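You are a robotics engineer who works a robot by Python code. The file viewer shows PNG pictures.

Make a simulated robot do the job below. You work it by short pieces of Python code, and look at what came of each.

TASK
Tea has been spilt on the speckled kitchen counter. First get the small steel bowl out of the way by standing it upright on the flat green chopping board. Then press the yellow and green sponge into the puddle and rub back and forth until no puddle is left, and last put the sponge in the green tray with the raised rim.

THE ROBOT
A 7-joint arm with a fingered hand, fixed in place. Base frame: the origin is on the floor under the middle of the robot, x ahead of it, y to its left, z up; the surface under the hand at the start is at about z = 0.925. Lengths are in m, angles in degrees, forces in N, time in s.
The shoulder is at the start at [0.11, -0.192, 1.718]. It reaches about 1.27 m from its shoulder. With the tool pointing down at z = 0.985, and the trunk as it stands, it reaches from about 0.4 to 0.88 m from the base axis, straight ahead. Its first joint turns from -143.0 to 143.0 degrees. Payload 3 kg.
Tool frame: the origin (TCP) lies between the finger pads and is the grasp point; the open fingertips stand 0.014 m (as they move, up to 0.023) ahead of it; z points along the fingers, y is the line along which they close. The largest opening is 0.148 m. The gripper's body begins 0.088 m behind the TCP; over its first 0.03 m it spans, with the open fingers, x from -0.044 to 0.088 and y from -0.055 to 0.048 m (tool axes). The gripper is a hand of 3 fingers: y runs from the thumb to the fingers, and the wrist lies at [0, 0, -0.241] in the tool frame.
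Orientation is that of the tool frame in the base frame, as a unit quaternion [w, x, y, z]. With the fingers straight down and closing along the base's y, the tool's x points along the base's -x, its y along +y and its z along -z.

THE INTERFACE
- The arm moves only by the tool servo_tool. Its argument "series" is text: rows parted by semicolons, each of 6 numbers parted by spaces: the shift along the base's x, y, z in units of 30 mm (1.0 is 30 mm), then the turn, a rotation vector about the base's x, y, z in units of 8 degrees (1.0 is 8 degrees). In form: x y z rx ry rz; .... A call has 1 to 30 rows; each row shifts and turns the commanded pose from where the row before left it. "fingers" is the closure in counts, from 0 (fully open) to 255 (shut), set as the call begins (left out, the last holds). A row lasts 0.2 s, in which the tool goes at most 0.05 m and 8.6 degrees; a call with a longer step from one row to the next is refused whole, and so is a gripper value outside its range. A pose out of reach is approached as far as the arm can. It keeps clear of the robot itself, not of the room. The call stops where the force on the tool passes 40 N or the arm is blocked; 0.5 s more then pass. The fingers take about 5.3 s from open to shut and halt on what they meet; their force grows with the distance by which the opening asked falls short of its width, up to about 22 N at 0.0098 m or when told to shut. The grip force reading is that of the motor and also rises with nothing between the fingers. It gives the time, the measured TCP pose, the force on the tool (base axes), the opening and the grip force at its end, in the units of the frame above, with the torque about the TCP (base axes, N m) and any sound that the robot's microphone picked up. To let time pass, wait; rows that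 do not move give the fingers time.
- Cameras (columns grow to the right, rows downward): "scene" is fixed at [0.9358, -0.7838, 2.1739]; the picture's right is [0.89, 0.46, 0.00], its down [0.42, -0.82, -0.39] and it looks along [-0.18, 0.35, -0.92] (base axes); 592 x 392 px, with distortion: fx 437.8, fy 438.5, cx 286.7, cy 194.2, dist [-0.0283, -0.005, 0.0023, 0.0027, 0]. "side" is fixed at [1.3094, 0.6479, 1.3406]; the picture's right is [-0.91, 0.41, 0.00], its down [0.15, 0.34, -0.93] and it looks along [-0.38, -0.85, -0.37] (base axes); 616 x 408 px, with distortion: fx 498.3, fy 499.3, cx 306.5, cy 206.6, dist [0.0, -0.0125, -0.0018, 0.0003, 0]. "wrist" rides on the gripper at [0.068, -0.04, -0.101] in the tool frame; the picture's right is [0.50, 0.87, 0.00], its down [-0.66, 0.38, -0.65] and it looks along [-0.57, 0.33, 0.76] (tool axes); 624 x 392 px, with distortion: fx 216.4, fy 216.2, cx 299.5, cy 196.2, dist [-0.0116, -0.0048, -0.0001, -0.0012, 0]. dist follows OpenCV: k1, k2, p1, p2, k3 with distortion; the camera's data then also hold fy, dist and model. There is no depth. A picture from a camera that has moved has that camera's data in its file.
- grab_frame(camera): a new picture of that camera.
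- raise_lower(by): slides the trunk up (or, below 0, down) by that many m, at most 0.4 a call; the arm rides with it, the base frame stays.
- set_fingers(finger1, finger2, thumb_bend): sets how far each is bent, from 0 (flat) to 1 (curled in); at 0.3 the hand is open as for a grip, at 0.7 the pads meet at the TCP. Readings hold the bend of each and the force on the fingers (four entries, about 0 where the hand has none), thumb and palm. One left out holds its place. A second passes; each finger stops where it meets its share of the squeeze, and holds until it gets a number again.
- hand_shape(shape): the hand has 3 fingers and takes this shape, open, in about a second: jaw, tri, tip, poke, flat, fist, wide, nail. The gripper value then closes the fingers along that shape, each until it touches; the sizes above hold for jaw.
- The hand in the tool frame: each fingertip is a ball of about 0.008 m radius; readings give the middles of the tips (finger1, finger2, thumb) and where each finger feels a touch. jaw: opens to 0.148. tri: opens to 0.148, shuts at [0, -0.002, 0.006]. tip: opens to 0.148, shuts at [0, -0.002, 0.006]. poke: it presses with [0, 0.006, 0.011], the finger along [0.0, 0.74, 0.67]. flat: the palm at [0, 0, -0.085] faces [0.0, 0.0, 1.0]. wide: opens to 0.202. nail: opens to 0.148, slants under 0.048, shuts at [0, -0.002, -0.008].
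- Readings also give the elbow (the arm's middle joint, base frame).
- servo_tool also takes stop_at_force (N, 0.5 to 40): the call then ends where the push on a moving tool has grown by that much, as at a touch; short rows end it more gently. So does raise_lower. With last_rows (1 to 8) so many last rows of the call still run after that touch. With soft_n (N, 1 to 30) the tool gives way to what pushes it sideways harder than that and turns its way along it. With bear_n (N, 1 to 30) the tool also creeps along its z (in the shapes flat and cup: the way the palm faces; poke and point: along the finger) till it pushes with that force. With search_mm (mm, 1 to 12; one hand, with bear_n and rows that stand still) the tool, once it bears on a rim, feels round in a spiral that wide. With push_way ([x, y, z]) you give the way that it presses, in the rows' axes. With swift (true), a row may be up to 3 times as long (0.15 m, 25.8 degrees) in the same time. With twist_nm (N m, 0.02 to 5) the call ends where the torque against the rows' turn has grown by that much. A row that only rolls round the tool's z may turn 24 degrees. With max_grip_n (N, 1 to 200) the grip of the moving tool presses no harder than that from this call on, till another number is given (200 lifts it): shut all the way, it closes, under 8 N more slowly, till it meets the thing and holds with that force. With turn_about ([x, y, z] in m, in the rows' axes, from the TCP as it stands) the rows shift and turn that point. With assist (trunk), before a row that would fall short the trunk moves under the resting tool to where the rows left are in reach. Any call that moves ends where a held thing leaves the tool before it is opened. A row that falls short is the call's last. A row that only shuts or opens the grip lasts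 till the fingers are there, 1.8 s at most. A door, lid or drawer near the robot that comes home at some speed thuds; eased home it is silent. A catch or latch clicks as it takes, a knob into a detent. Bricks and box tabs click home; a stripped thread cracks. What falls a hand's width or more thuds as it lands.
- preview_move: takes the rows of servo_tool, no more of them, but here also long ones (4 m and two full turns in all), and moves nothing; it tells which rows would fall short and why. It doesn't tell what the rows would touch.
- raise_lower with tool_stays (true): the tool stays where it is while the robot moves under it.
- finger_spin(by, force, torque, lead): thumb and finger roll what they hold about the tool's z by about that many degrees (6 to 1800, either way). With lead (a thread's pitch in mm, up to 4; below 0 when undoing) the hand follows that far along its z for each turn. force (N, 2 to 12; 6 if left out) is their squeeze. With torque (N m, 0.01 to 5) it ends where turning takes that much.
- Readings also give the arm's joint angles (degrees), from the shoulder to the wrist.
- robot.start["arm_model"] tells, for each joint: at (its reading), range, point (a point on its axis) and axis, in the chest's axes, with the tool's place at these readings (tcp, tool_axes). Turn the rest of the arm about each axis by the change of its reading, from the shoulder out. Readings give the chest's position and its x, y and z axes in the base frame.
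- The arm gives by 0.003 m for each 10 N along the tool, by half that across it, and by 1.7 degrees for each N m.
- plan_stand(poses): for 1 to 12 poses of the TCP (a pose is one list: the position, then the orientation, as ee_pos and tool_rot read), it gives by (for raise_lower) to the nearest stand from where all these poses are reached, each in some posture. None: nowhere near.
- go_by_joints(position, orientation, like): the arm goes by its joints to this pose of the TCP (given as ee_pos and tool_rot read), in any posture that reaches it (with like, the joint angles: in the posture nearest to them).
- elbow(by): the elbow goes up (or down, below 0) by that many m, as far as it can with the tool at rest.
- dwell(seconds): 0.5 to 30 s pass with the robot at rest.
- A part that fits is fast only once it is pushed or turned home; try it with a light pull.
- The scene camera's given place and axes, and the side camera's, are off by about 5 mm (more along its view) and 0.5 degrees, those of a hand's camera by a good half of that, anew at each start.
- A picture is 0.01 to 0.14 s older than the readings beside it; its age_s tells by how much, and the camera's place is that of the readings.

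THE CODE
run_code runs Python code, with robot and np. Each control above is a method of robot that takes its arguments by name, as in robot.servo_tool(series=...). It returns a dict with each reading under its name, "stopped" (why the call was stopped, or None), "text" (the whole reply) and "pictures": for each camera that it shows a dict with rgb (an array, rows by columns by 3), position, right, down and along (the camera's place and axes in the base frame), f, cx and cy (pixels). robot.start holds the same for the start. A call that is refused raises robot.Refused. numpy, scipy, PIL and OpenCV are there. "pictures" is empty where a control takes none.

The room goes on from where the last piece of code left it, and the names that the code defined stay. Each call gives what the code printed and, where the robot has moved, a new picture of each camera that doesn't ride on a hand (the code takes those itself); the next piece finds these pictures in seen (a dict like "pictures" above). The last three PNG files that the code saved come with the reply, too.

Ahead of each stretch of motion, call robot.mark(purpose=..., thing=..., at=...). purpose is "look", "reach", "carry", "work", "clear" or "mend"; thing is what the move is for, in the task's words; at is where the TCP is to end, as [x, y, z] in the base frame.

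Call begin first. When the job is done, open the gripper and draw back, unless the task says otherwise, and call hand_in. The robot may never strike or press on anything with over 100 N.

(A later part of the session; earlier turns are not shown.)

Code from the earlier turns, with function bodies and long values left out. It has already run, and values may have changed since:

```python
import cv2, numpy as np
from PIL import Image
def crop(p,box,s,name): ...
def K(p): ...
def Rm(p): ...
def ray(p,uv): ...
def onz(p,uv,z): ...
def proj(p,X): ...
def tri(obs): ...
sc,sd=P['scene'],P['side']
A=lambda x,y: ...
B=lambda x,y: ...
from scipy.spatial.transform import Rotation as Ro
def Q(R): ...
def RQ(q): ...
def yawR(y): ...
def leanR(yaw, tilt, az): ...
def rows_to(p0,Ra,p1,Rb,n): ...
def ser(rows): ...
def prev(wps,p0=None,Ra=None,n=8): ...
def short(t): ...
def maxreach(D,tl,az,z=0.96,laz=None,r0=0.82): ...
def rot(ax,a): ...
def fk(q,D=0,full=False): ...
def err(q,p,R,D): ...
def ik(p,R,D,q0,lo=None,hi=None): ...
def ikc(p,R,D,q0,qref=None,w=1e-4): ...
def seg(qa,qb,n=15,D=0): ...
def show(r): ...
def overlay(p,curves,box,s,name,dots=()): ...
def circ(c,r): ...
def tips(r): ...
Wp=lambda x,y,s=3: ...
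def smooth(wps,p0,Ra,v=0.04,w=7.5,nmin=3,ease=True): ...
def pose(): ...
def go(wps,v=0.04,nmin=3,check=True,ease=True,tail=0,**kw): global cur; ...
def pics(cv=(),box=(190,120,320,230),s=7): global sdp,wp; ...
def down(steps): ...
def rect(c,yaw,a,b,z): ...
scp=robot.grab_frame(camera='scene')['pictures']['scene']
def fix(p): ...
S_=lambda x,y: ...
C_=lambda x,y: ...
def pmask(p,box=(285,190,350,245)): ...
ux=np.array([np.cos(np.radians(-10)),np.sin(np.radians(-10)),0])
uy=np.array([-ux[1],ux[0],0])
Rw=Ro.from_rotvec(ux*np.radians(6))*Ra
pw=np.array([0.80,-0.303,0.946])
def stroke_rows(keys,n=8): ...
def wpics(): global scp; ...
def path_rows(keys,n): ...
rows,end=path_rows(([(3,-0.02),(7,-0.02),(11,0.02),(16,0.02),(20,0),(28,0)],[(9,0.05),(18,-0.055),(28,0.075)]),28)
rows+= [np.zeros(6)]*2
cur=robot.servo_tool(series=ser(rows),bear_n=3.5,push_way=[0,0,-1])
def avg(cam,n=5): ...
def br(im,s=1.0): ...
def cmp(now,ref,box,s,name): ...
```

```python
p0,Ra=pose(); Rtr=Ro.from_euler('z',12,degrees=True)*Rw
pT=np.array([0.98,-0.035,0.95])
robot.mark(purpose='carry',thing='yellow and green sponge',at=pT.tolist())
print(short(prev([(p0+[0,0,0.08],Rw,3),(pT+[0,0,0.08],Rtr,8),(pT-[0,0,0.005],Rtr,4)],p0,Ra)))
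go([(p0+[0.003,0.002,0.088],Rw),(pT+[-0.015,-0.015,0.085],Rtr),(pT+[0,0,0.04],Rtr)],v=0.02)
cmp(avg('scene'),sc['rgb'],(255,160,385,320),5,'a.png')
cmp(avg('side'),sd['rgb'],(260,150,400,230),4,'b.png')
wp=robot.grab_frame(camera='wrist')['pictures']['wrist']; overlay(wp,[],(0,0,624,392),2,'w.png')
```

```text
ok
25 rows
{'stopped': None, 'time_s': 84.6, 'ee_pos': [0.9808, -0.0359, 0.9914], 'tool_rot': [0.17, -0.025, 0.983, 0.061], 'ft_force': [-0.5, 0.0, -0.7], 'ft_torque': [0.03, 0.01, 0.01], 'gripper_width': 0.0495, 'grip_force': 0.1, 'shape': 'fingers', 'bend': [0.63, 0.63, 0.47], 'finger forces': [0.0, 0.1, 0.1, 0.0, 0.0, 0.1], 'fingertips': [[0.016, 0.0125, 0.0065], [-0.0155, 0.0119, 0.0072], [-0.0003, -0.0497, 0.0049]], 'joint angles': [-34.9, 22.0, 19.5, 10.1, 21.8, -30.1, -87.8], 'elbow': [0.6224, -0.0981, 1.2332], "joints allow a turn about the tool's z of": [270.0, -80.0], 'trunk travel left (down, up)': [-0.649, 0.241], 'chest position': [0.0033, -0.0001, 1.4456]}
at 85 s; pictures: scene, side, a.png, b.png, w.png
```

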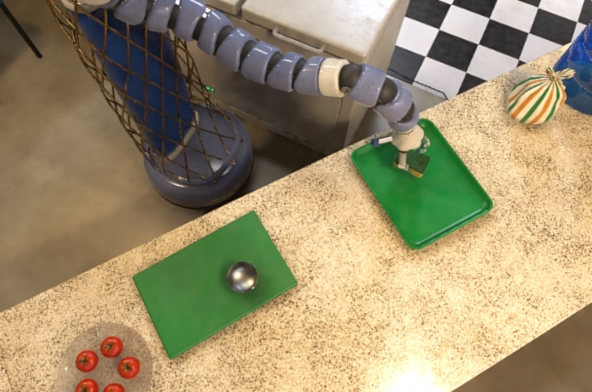

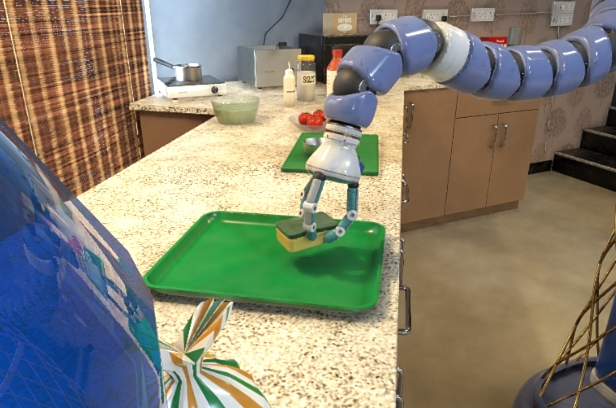

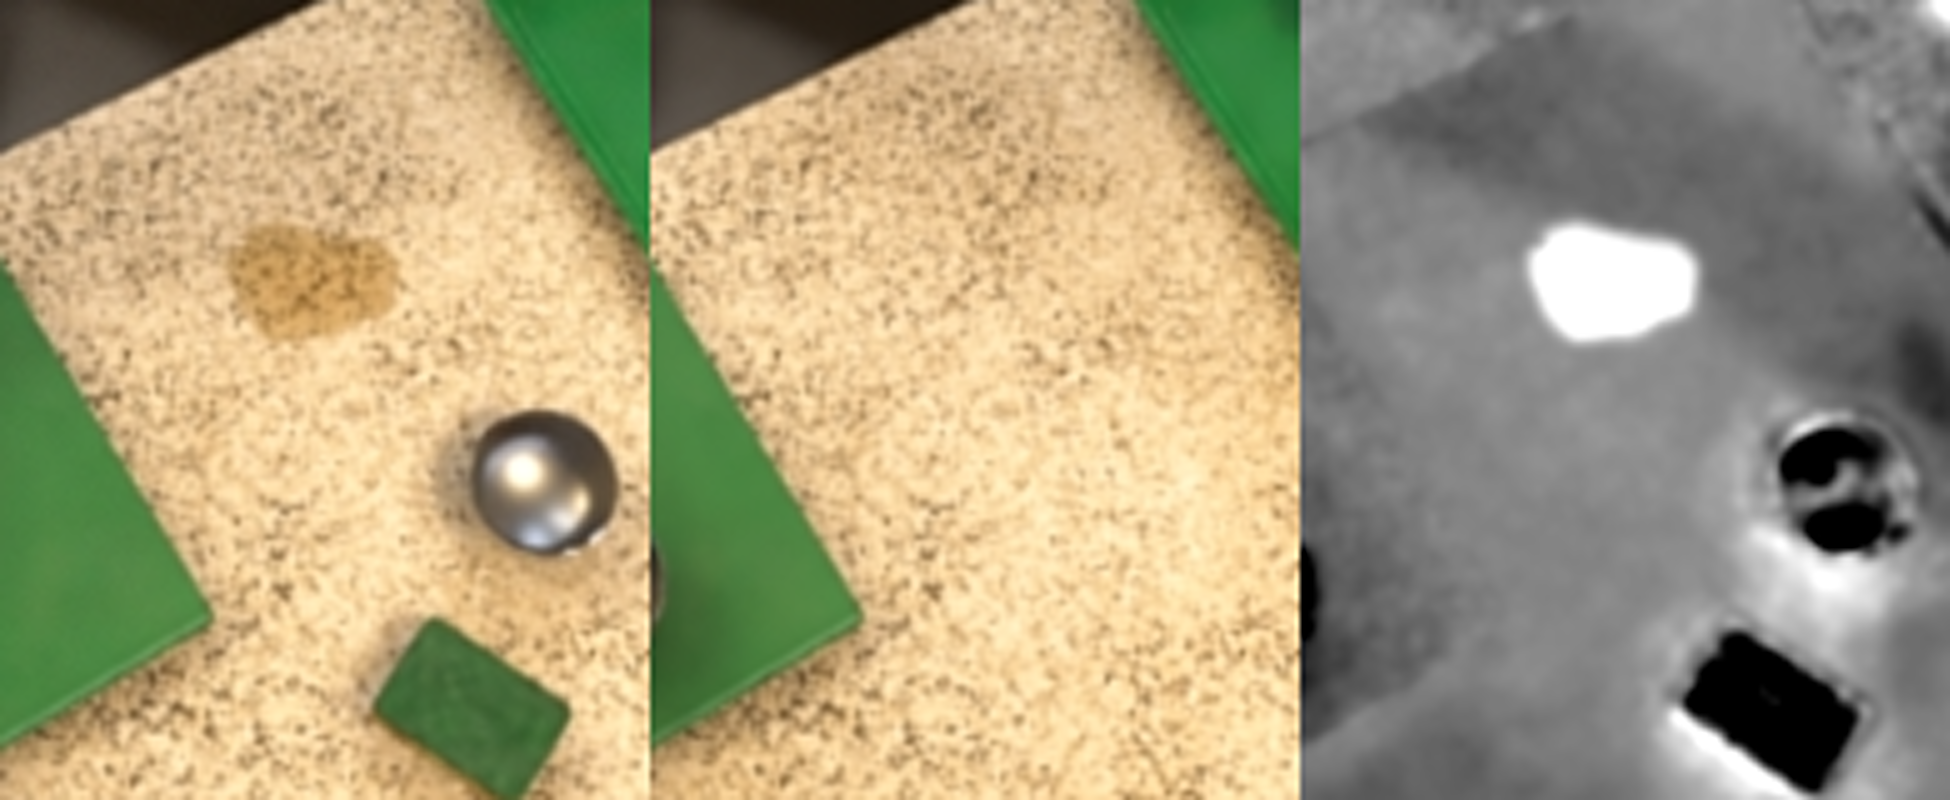

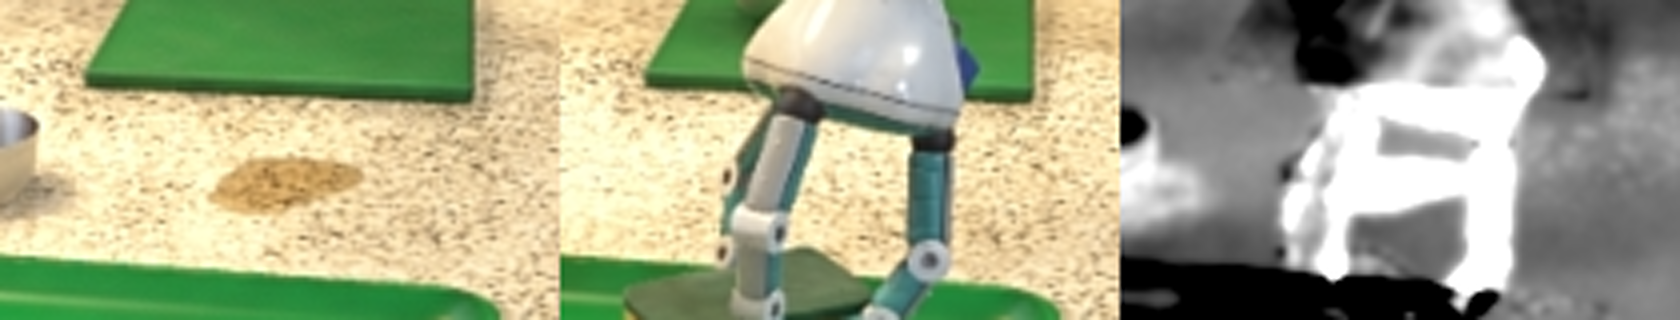

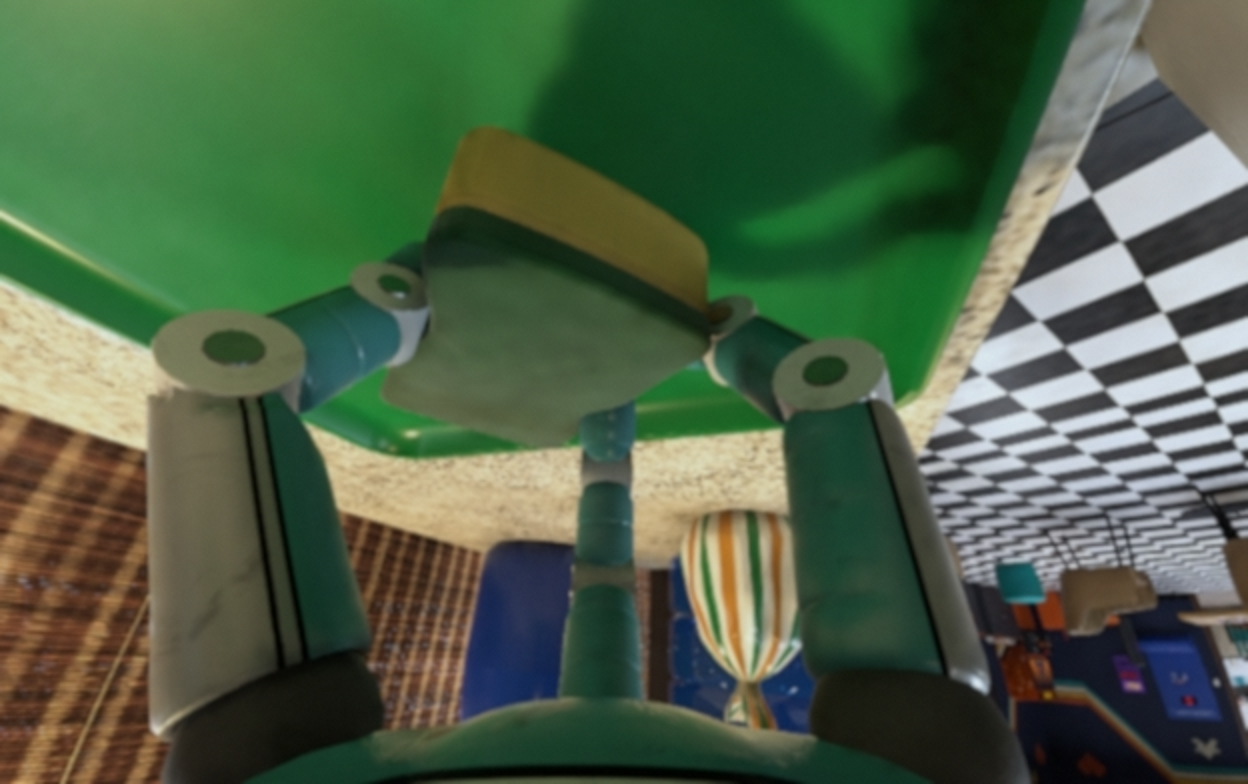

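```python
p0,Ra=pose(); uxt=np.array([np.cos(np.radians(2)),np.sin(np.radians(2)),0])
steps=[3,5,5,5,5,4,3,3,2,2,1.5,1.5,1]
rows=[np.r_[0,0,-d/30,(-2/8/6*uxt if i<6 else np.zeros(3))] for i,d in enumerate(steps)]+[np.zeros(6)]*3
cur=robot.servo_tool(series=ser(rows),stop_at_force=2); show(cur); print(tips(cur))
pics([],box=(240,170,400,300),s=7)
```

```text
{'stopped': "stopped in row 15: the force on the tool changed by as much as was asked; the commanded pose now lies on the row's line, as far along as the tool got", 'time_s': 88.0, 'ee_pos': [0.9798, -0.0357, 0.9512], 'tool_rot': [0.172, -0.029, 0.984, 0.044], 'ft_force': [0.9, 0.3, 1.0], 'mean force': [-0.89, -0.7, 1.87], 'ft_torque': [-0.02, -0.02, 0.0], 'gripper_width': 0.0493, 'grip_force': 0.0, 'shape': 'fingers', 'bend': [0.63, 0.63, 0.47], 'finger forces': [0.1, 0.0, 0.1, 0.0, 0.0, 0.0], 'fingertips': [[0.016, 0.0125, 0.0065], [-0.0155, 0.0119, 0.0072], [-0.0003, -0.0497, 0.0049]], 'joint angles': [-35.9, 21.7, 18.9, 8.8, 19.4, -28.1, -88.4], 'elbow': [0.6162, -0.0898, 1.2124], "joints allow a turn about the tool's z of": [270.0, -80.0], 'trunk travel left (down, up)': [-0.649, 0.241], 'chest position': [0.0031, -0.0001, 1.4461], 'stopped in row 15': "the force on the tool changed by as much as was asked; the commanded pose now lies on the row's line, as far along as the tool got"}
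[[ 0.9661 -0.0233  0.9406]
 [ 0.9959 -0.0225  0.9506]
 [ 0.9853 -0.0846  0.9429]]
at 88 s; pictures: scene, side, w.png, b.png
```

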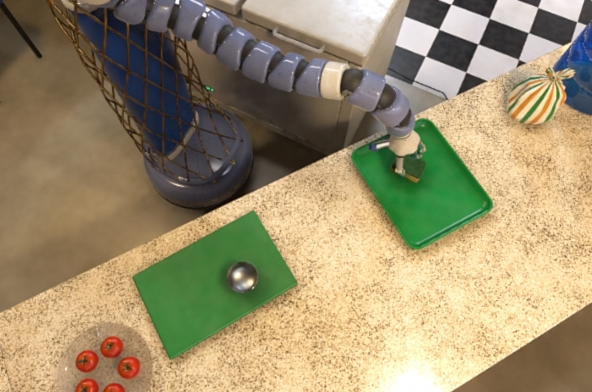

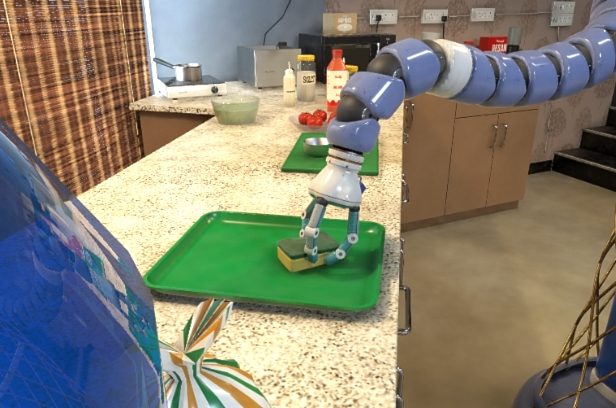

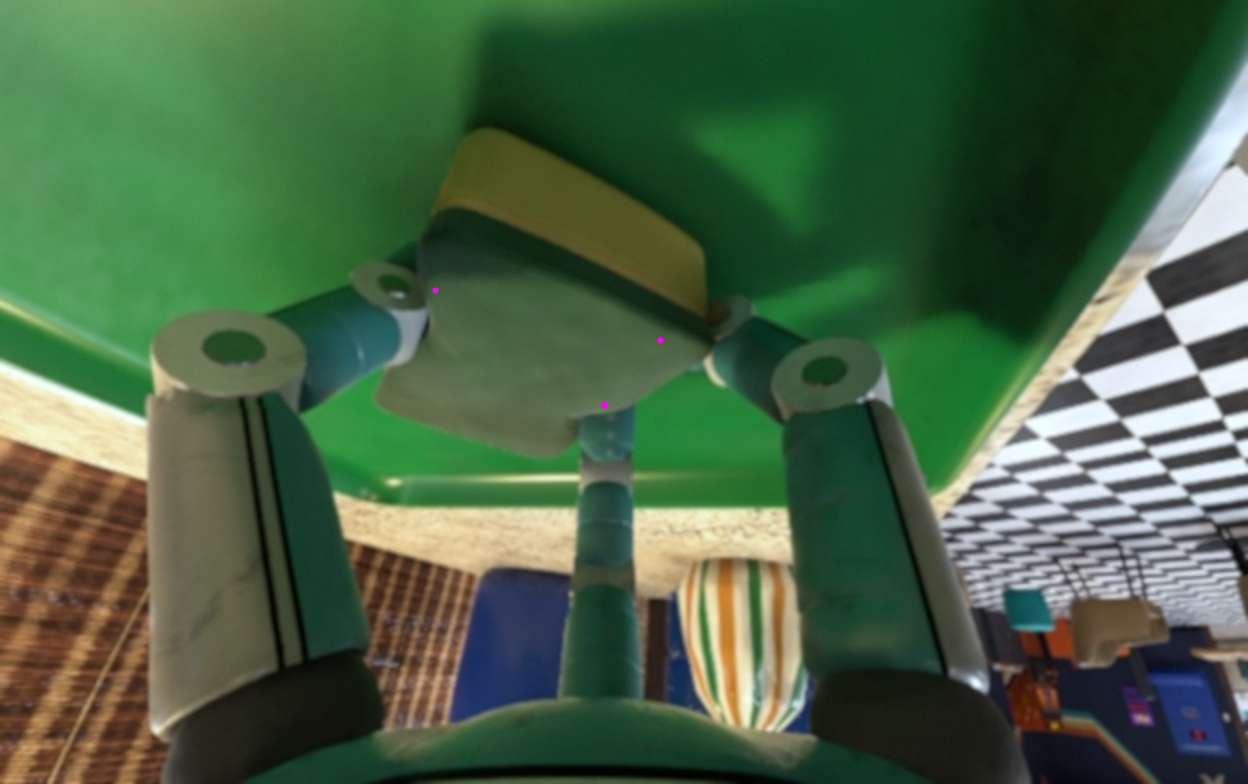

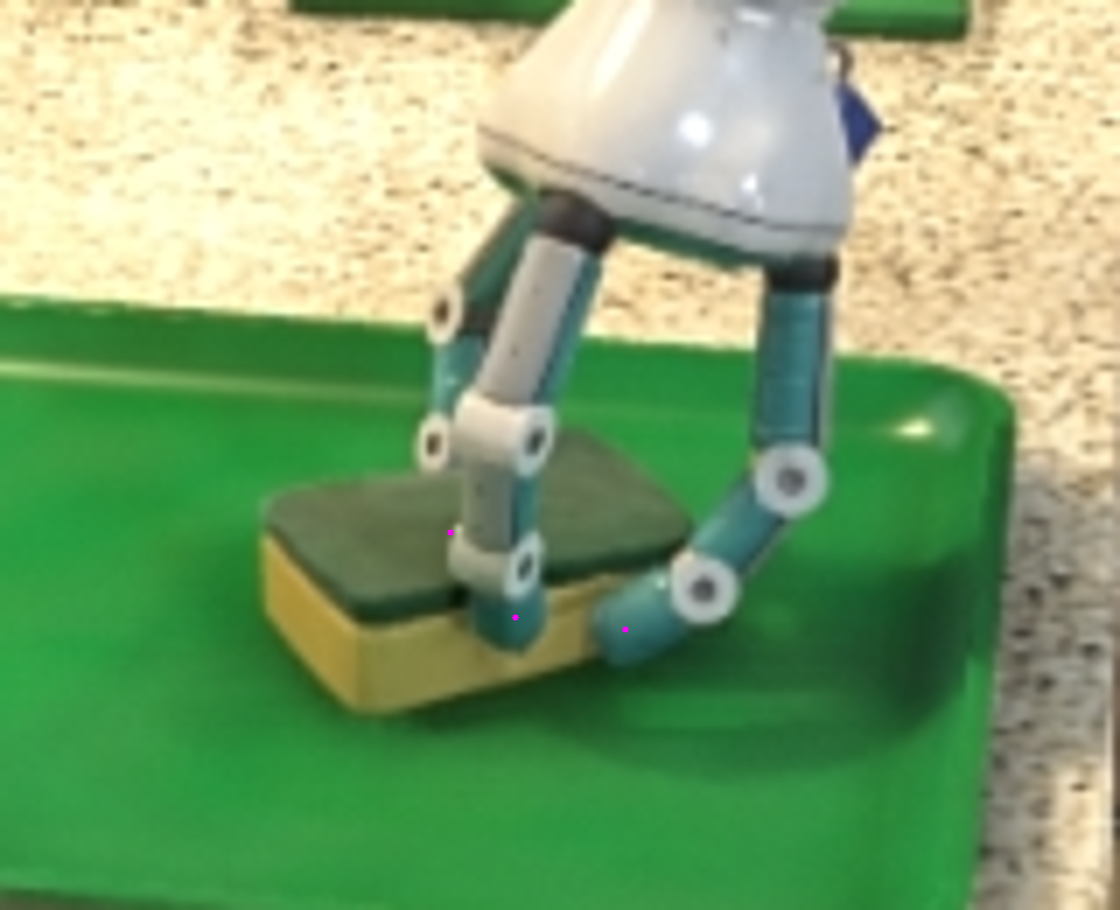

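```python
p0,Ra=pose(); pE=p0+[-0.07,-0.01,0.18]
robot.mark(purpose='clear',thing='yellow and green sponge',at=pE.tolist())
cur=robot.set_fingers(finger1=0.58,finger2=0.54,thumb_bend=0.3); show(cur); print(tips(cur))
pics([],box=(240,170,400,300),s=7); Image.open('w.png').save('w0.png')
assert cur['gripper_width']>0.072
cur=robot.raise_lower(by=0.12); show(cur)
pics([],box=(240,130,400,300),s=6)
```

```text
{'stopped': None, 'time_s': 89.4, 'ee_pos': [0.9803, -0.0363, 0.9518], 'tool_rot': [0.173, -0.029, 0.984, 0.044], 'ft_force': [0.9, 0.8, 4.8], 'mean force': [0.54, 0.09, 2.03], 'ft_torque': [0.05, 0.08, -0.03], 'gripper_width': 0.076, 'grip_force': 1.9, 'shape': 'fingers', 'bend': [0.56, 0.54, 0.46], 'finger forces': [4.7, 0.0, 0.0, 0.0, 0.1, 0.1], 'fingertips': [[0.0295, 0.0164, 0.0048], [-0.0334, 0.0189, 0.0059], [-0.0004, -0.07, 0.0078]], 'touch': [[0.0318, 0.012, 0.0145], None, None], 'joint angles': [-35.8, 21.8, 18.9, 8.8, 19.3, -28.2, -88.5], 'elbow': [0.6173, -0.0876, 1.2133], 'trunk travel left (down, up)': [-0.649, 0.241], 'chest position': [0.0032, -0.0012, 1.4461]}
[[ 0.953  -0.0208  0.9385]
 [ 1.0123 -0.0155  0.9592]
 [ 0.9884 -0.1051  0.9393]]
{'stopped': None, 'time_s': 91.4, 'ee_pos': [0.9804, -0.0346, 1.0696], 'tool_rot': [0.172, -0.029, 0.984, 0.044], 'ft_force': [0.3, 0.9, -0.4], 'ft_torque': [0.0, 0.03, 0.01], 'gripper_width': 0.0914, 'grip_force': 0.1, 'shape': 'fingers', 'bend': [0.57, 0.54, 0.3], 'finger forces': [0.0, 0.1, 0.0, 0.0, 0.0, 0.1], 'fingertips': [[0.0278, 0.0157, 0.0055], [-0.0334, 0.0189, 0.0059], [0.0, -0.0871, 0.0047]], 'joint angles': [-35.8, 21.7, 18.9, 8.7, 19.2, -28.1, -88.5], 'elbow': [0.6197, -0.0882, 1.3339], 'trunk travel left (down, up)': [-0.769, 0.121], 'chest position': [0.0023, -0.0012, 1.5667]}
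at 91 s; pictures: scene, side, w0.png, w.png, b.png
```

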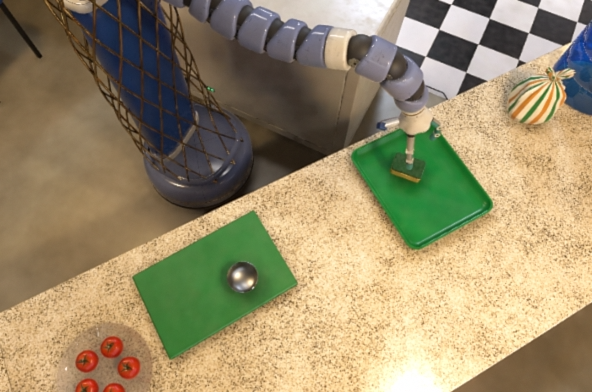

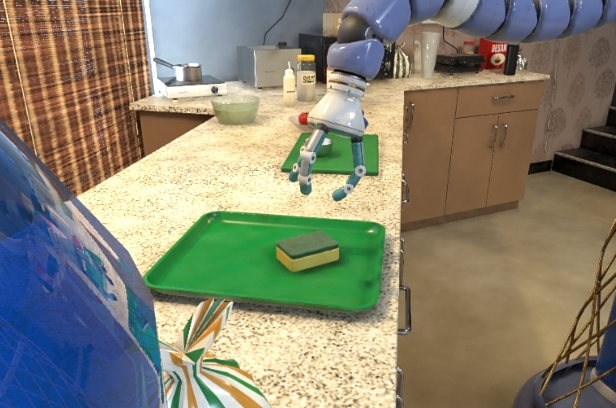

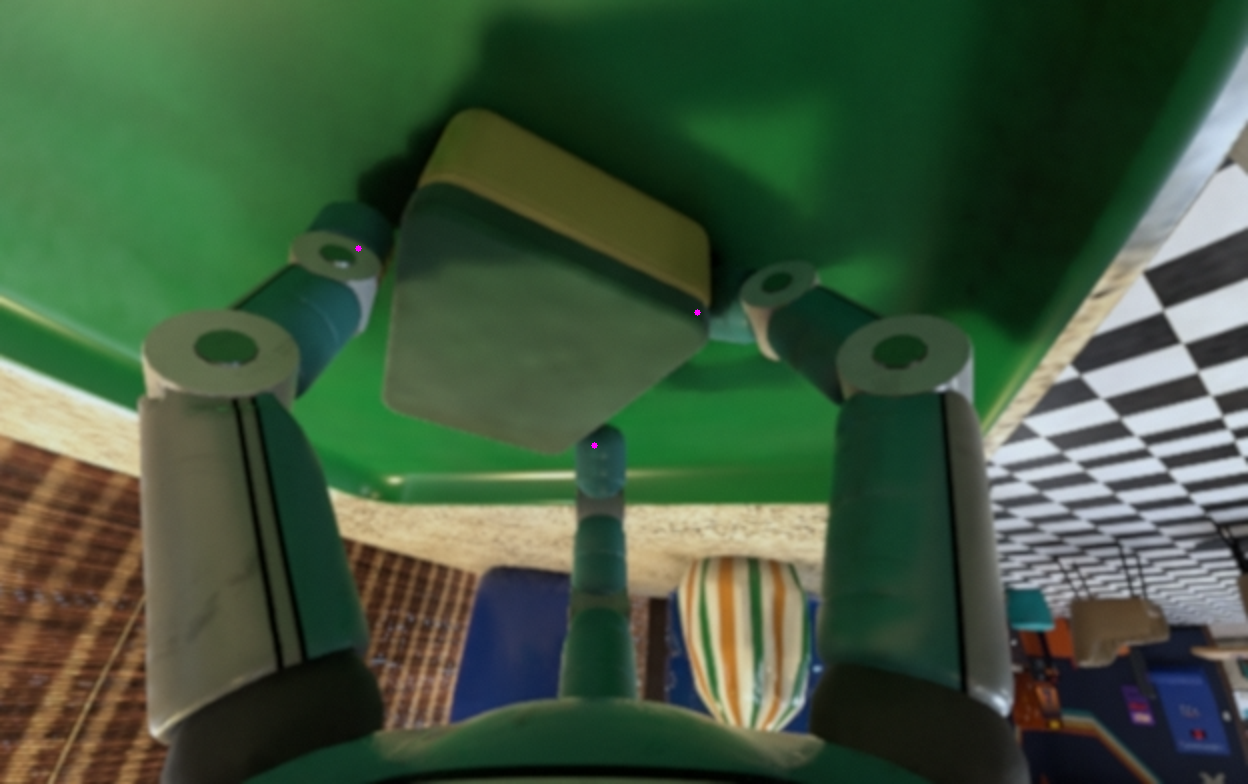

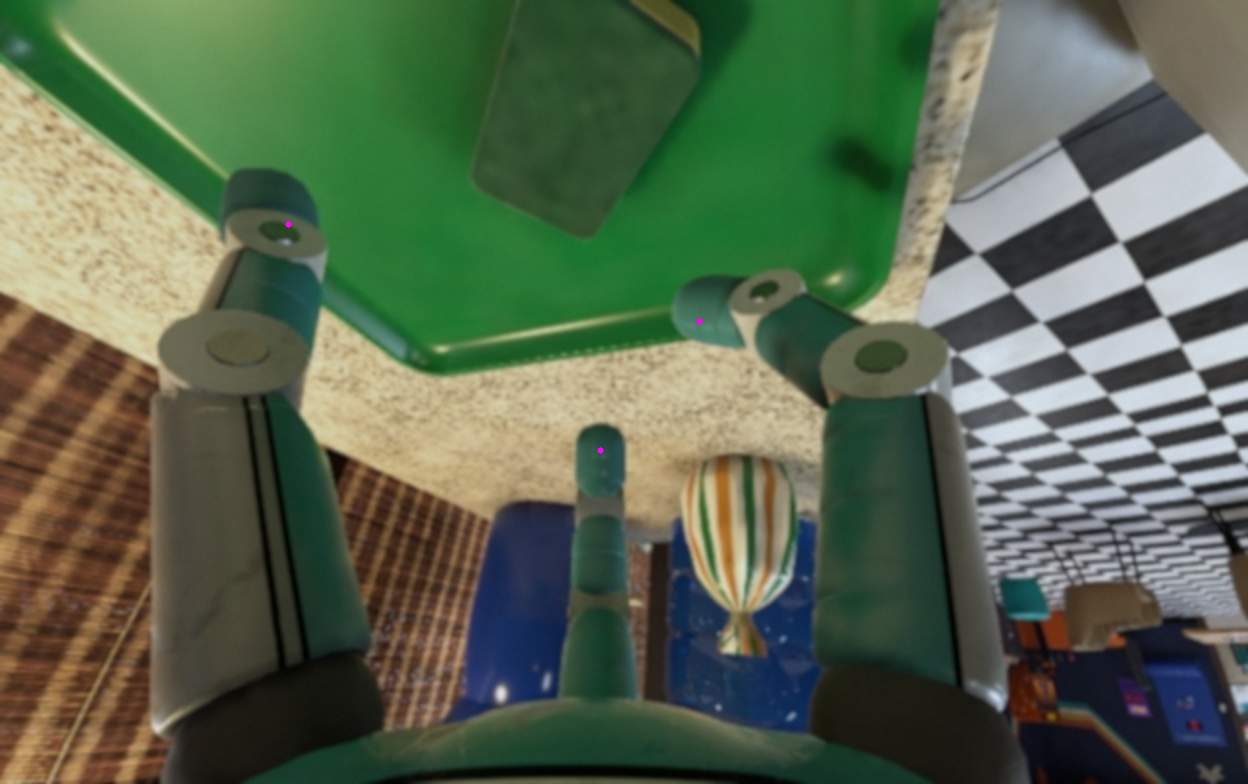

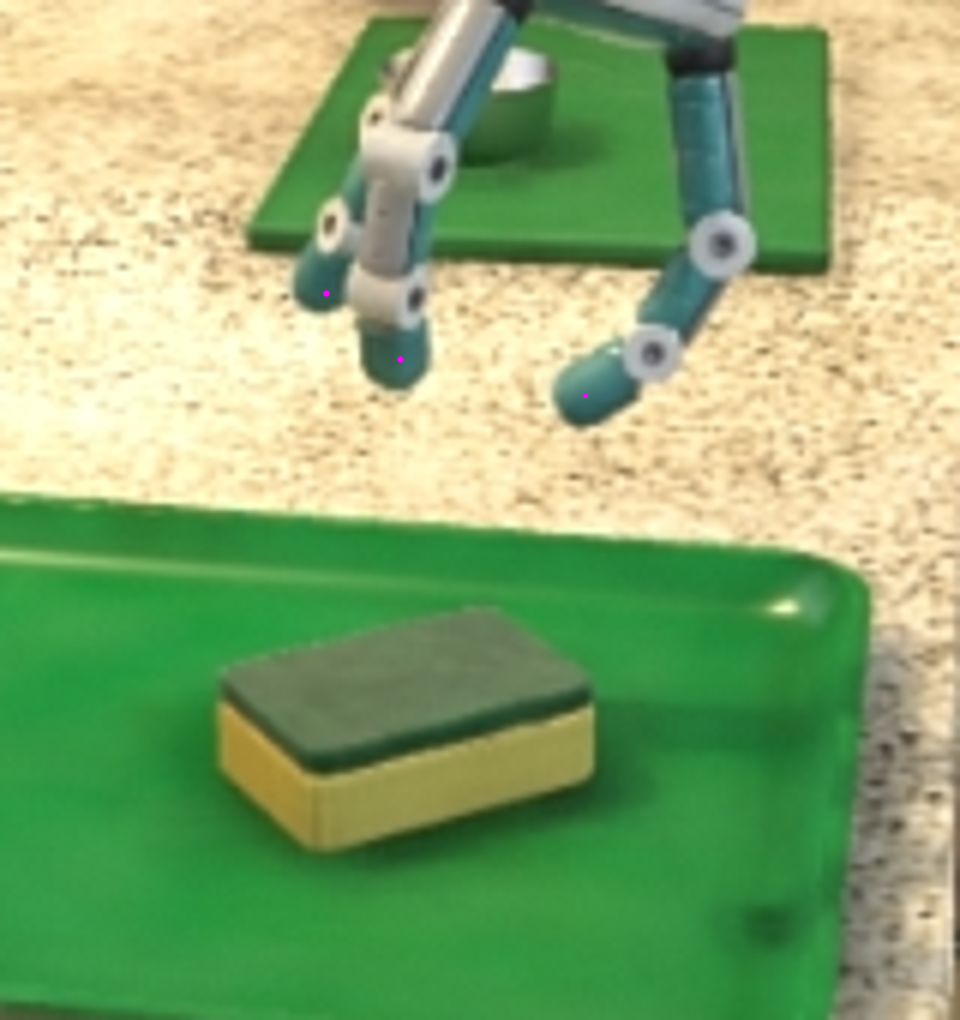

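```python
p0,Ra=pose()
go([(pE,Ra)],v=0.012,fingers=0)
a=avg('scene');b=avg('side')
Image.fromarray(np.hstack([sc['rgb'],a]).astype(np.uint8)).resize((1776,588),Image.BICUBIC).save('s.png')
Image.fromarray(np.hstack([sd['rgb'],b]).astype(np.uint8)).resize((1848,612),Image.BICUBIC).save('d.png')
ra=br(a,0.7)[170:260,265:370]; g=np.clip(128+(ra-np.median(ra))*1500,0,255)[...,None].repeat(3,2)
Image.fromarray(cv2.resize(np.hstack([a[170:260,265:370],g]).astype(np.uint8),None,fx=7,fy=7,interpolation=cv2.INTER_CUBIC)).save('a.png')
```

```text
12 rows
{'stopped': None, 'time_s': 94.2, 'ee_pos': [0.9093, -0.0485, 1.1326], 'tool_rot': [0.172, -0.029, 0.984, 0.044], 'ft_force': [0.0, 0.4, 0.9], 'ft_torque': [-0.03, 0.01, 0.0], 'gripper_width': 0.148, 'grip_force': 0.1, 'shape': 'jaw', 'bend': [0.3, 0.3, 0.3], 'finger forces': [0.1, 0.0, 0.1, 0.1, 0.0, 0.1], 'fingertips': [[0.0714, 0.0414, 0.0063], [-0.0703, 0.041, 0.0056], [-0.0002, -0.0819, 0.0062]], 'joint angles': [-32.3, 16.6, 22.2, 18.6, 33.7, -35.8, -75.3], 'elbow': [0.5781, -0.149, 1.3096], "joints allow a turn about the tool's z of": [250.0, -90.0], 'trunk travel left (down, up)': [-0.769, 0.121], 'chest position': [0.002, -0.0016, 1.5666]}
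at 94 s; pictures: scene, side, s.png, d.png, a.png
```

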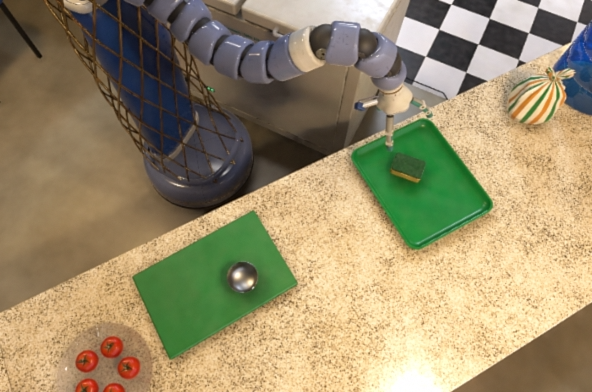

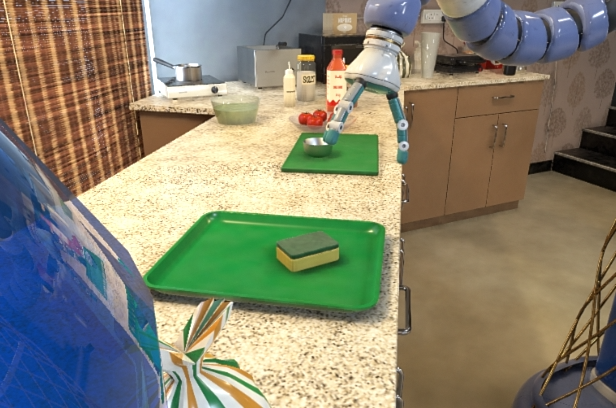

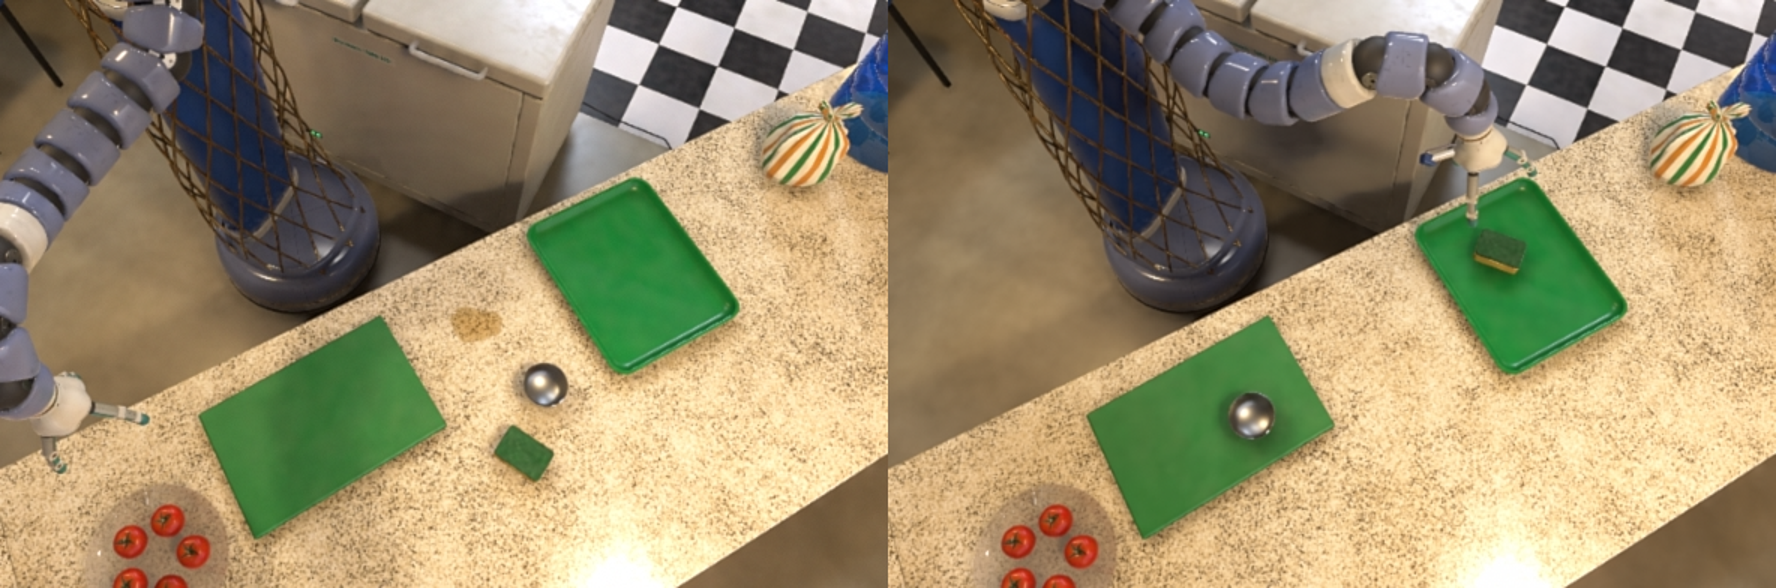

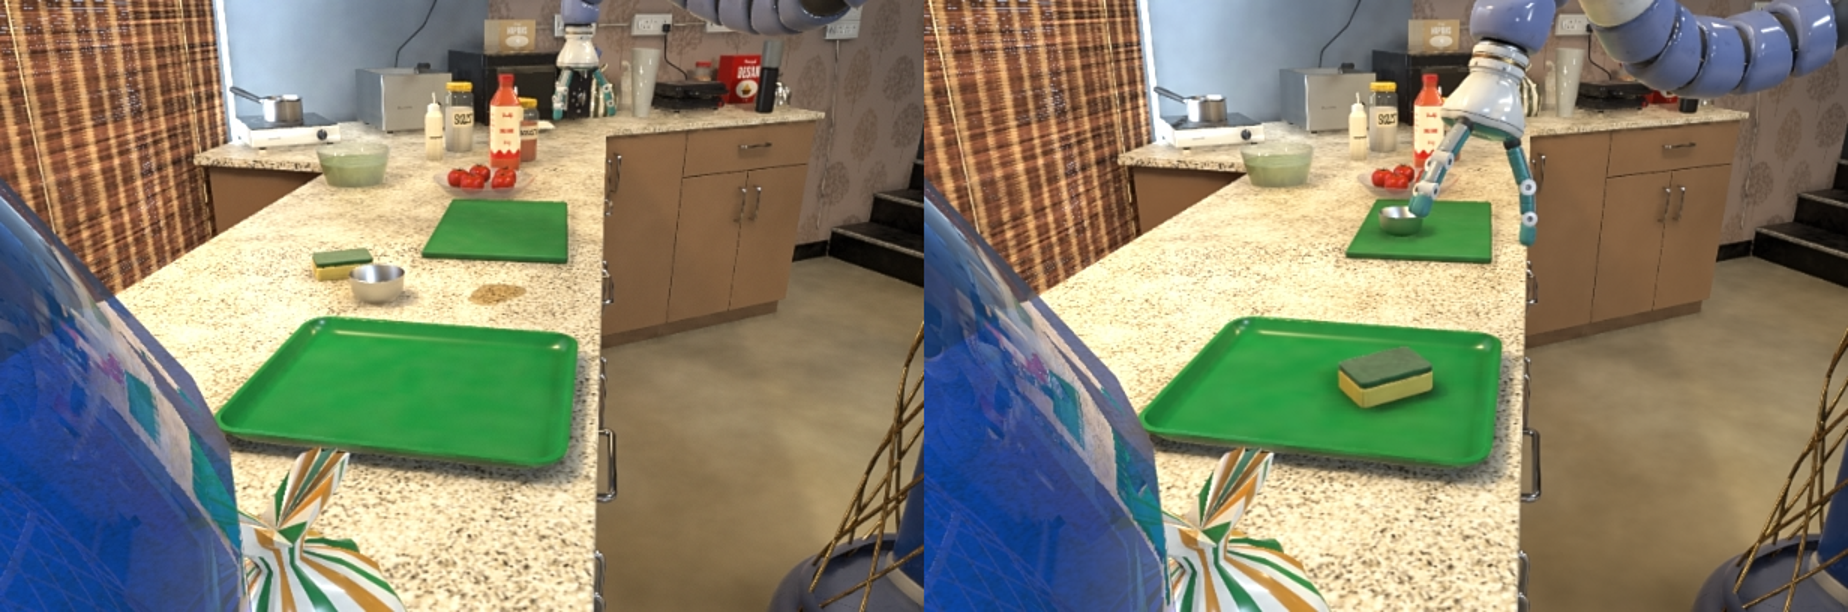

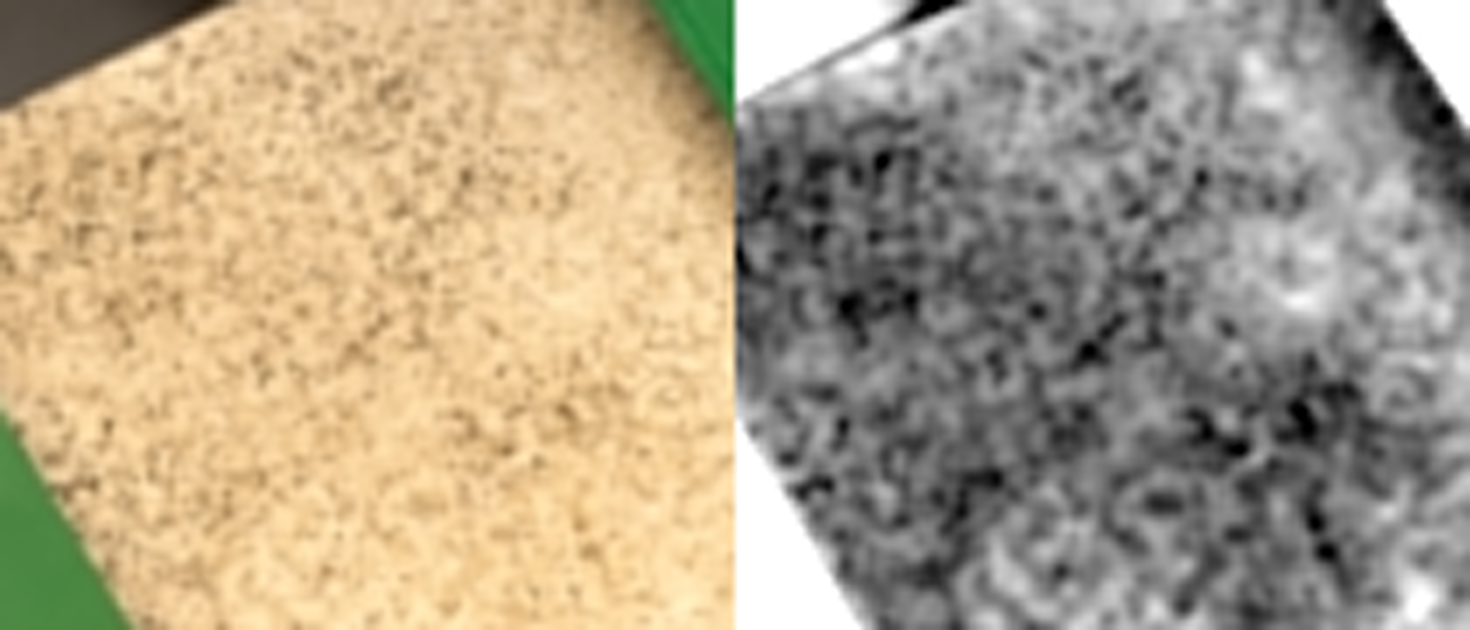

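Request:
hand_in()

```text
Handed in.
```

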